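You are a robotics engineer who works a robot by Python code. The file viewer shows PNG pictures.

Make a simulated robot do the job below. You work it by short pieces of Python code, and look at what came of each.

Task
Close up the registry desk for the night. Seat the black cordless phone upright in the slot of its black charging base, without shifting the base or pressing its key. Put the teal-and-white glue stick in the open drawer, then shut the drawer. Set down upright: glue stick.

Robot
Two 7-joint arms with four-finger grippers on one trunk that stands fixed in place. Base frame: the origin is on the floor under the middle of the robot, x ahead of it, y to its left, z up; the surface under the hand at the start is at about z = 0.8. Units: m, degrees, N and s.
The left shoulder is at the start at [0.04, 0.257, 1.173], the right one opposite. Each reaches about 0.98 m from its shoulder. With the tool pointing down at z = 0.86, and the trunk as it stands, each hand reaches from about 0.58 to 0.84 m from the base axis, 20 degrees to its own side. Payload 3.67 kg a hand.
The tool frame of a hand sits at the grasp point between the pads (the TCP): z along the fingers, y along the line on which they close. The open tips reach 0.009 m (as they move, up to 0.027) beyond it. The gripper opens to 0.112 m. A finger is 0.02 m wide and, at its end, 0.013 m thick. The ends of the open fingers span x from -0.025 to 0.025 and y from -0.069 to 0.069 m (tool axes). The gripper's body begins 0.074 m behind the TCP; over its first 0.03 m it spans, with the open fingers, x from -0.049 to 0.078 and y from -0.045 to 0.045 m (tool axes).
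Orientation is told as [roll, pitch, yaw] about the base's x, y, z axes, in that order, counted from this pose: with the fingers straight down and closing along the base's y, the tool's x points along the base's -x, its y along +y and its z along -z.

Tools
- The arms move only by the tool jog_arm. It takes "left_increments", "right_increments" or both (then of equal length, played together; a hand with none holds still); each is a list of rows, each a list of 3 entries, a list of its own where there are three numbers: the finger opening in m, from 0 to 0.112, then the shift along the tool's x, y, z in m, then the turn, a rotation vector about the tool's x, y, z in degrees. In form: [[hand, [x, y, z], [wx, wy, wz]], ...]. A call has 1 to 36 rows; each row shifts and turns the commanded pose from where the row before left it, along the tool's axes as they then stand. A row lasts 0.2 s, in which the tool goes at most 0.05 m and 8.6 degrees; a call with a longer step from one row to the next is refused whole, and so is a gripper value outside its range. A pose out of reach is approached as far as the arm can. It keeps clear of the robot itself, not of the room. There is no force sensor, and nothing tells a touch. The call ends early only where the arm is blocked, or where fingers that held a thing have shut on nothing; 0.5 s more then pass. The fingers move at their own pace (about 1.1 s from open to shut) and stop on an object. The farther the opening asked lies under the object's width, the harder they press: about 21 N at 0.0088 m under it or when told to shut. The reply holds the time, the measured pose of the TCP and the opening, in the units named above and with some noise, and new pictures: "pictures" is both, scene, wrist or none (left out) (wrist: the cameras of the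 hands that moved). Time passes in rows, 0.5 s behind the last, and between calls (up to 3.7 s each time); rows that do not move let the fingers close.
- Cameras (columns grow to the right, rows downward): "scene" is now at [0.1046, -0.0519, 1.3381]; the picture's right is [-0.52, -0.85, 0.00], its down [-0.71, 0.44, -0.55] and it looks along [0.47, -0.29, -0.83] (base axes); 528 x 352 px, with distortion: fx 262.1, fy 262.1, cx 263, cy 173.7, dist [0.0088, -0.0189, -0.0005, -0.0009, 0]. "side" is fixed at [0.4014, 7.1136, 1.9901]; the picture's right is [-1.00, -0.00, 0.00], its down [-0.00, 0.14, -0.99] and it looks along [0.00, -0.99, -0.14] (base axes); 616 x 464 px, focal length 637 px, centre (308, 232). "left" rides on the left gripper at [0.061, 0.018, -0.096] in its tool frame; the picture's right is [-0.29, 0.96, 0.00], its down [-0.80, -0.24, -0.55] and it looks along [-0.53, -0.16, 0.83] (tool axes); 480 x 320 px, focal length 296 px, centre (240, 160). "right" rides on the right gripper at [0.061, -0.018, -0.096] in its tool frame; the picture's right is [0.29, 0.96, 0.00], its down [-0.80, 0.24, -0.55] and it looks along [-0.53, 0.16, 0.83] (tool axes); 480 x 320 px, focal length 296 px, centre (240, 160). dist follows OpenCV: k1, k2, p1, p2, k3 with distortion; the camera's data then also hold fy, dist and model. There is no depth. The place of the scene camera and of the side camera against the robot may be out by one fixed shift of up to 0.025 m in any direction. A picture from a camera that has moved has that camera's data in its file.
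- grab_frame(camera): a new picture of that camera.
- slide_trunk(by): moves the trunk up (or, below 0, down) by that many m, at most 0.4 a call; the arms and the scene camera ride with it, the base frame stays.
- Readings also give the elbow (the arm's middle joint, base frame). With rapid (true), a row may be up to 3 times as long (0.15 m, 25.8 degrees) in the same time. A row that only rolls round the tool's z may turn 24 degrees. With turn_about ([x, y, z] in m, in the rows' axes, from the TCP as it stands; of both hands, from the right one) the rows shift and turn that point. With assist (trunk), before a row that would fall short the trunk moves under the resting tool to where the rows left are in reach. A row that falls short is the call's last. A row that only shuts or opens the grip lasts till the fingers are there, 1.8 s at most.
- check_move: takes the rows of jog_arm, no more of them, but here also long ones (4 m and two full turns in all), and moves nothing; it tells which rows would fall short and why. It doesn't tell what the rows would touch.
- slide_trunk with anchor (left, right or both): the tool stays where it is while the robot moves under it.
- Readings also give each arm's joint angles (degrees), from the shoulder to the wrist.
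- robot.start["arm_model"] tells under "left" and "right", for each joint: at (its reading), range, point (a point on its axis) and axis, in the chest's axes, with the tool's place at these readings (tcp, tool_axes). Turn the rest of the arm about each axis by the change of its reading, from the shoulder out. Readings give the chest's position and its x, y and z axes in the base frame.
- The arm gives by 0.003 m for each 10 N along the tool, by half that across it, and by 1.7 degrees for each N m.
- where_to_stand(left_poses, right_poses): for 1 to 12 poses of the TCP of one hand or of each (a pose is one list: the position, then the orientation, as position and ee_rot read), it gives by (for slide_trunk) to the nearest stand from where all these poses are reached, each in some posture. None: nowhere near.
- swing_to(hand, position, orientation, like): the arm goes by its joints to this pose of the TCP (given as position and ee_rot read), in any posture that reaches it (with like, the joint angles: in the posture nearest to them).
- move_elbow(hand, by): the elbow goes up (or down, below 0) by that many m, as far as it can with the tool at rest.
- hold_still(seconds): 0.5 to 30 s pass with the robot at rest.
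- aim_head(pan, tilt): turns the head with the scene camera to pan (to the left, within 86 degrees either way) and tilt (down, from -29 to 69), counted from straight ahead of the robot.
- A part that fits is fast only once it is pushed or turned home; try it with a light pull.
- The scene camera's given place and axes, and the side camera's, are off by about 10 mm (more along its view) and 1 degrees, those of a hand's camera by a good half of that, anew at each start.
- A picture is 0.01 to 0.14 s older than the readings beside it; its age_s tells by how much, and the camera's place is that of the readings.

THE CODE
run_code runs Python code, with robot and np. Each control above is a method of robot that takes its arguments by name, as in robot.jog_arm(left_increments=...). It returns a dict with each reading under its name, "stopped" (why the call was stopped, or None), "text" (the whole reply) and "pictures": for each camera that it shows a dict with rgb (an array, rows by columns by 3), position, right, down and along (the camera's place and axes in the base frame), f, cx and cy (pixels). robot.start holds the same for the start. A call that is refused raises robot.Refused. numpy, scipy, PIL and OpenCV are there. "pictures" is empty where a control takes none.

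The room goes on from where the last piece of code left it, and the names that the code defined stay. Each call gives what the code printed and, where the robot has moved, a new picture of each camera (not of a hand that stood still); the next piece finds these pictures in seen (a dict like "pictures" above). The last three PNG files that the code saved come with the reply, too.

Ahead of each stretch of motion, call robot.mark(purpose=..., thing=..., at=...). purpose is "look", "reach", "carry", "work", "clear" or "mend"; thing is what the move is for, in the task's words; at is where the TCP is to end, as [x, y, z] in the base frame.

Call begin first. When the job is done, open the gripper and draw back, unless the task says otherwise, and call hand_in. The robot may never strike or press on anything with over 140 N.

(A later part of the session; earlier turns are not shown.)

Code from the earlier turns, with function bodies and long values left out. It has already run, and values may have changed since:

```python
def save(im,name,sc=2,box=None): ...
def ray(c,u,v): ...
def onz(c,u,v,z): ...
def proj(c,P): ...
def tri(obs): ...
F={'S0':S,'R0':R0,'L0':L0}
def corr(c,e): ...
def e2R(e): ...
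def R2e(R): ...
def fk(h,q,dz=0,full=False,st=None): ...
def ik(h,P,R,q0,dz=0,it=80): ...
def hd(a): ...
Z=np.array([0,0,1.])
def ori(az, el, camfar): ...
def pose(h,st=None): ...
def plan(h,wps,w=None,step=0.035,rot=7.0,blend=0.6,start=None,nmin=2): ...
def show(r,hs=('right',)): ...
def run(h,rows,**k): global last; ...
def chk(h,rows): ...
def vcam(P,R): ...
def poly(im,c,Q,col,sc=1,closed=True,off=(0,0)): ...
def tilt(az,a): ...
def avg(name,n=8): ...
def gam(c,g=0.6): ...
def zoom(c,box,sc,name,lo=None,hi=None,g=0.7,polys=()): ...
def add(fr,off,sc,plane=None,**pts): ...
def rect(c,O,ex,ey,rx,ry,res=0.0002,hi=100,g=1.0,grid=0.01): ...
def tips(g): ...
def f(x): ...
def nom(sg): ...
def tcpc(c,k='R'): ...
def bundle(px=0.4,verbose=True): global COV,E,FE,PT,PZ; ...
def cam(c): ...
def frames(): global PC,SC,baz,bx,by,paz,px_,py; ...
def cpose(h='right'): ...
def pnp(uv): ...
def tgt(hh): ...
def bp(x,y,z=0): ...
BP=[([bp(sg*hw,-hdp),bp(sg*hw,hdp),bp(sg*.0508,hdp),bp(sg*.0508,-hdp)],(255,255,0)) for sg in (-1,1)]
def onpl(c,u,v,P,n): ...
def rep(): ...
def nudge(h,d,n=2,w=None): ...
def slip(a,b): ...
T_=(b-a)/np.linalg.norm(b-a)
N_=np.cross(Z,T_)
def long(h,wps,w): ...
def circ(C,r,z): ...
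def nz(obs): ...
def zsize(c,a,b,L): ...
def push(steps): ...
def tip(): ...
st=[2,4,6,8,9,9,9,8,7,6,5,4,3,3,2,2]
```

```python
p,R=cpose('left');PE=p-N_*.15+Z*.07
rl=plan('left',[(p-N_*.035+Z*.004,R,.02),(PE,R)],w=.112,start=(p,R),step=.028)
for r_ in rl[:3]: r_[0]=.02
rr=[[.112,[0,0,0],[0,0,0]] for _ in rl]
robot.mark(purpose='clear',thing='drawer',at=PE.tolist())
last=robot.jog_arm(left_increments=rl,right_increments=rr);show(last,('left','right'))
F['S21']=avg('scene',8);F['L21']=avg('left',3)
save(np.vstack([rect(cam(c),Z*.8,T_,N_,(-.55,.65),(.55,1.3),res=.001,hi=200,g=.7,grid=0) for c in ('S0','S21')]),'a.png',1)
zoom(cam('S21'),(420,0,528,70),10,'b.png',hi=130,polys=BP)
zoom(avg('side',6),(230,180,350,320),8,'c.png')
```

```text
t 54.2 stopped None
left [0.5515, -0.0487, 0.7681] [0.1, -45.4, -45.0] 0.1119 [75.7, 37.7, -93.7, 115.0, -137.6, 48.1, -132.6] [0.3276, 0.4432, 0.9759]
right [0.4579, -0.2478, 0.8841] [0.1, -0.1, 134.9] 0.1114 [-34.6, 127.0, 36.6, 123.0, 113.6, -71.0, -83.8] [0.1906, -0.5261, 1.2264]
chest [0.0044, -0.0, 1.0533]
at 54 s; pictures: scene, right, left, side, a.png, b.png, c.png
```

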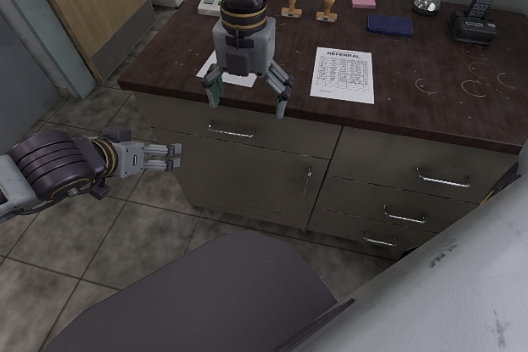

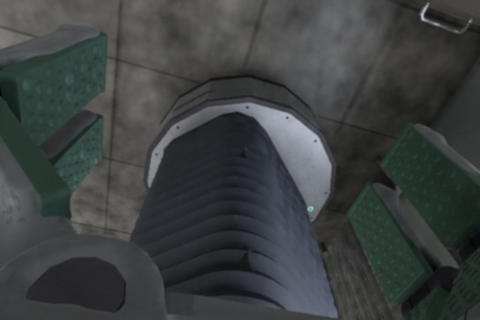

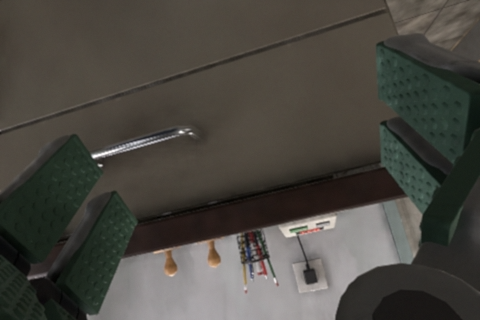

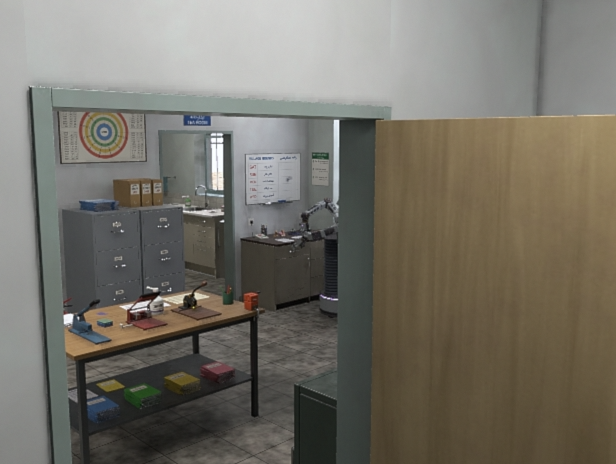

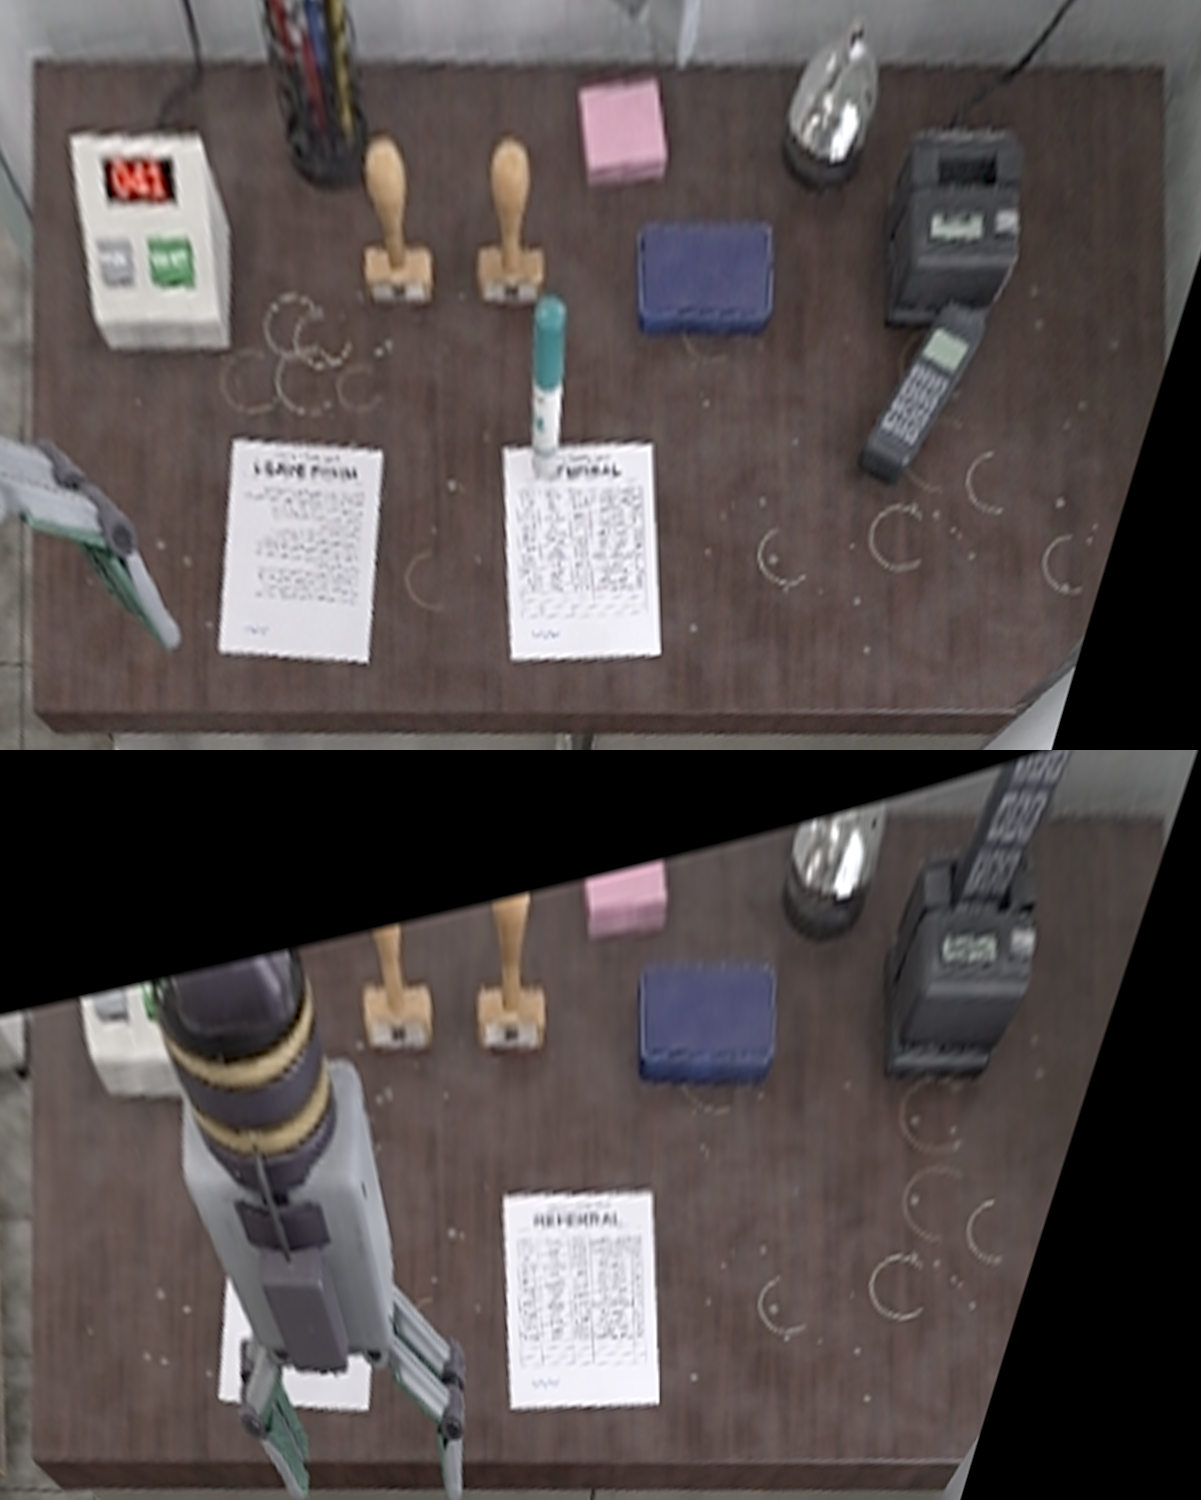

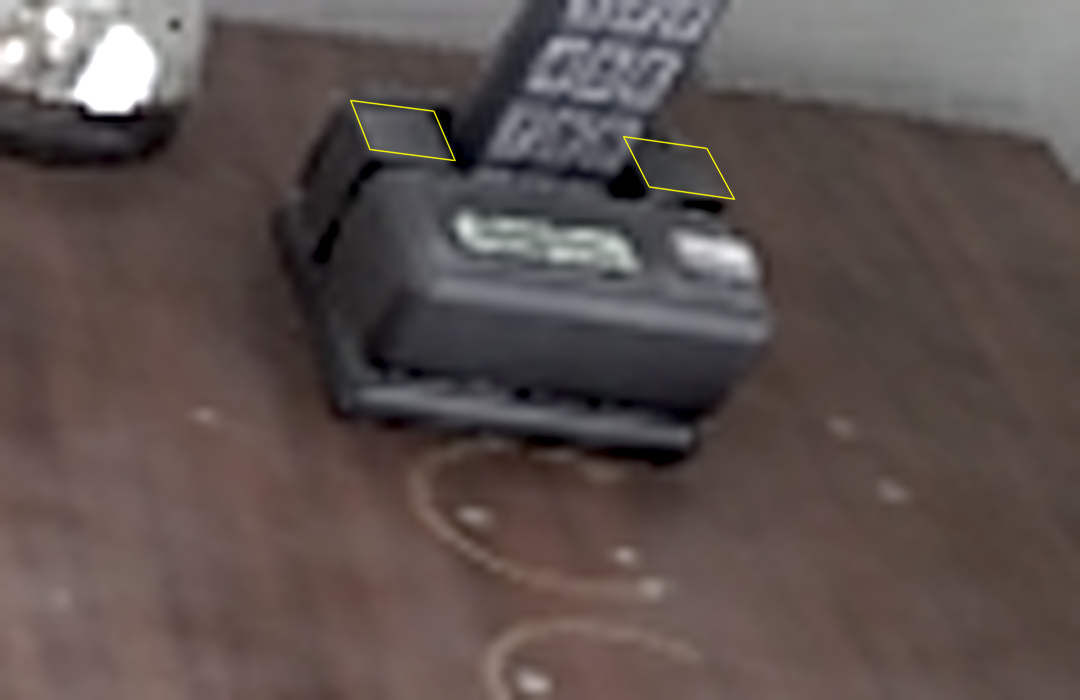

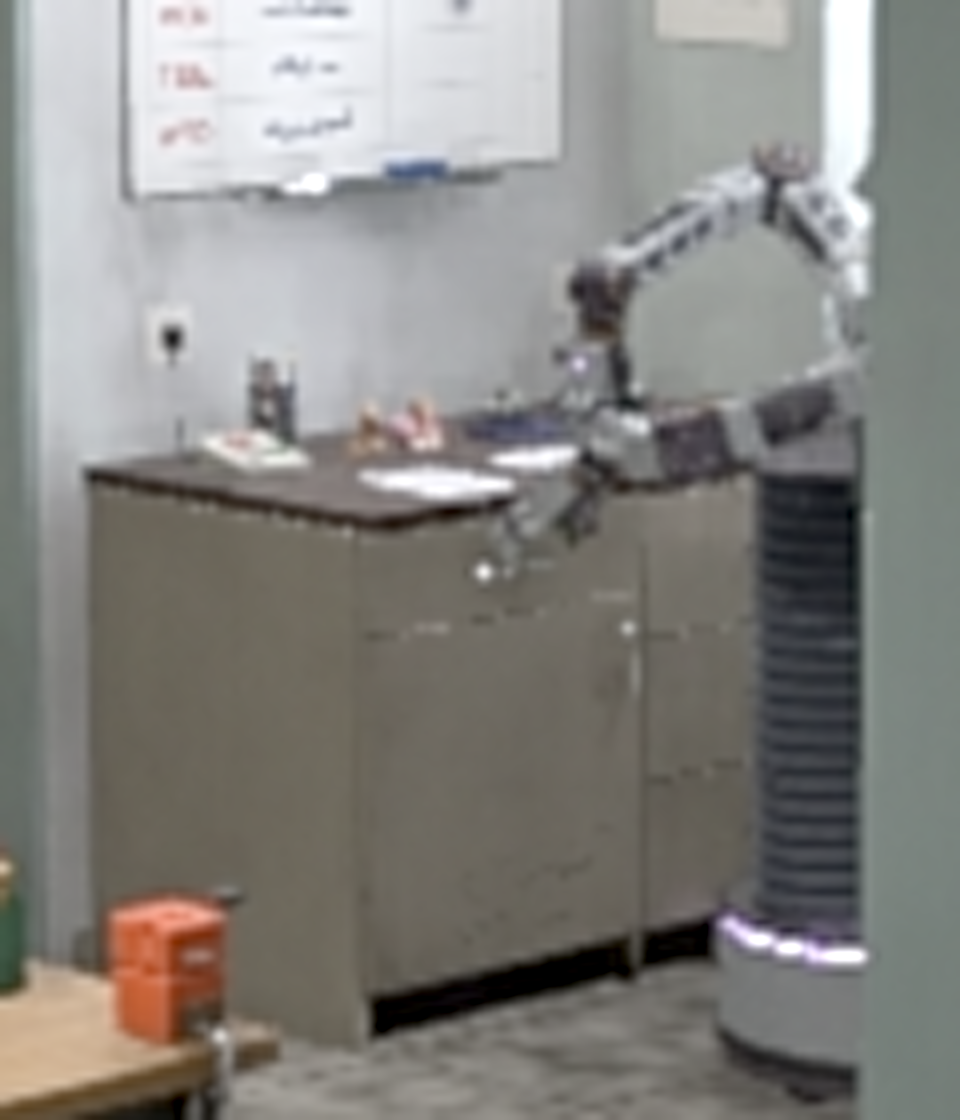

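Request:
hand_in()

```text
Handed in.
```

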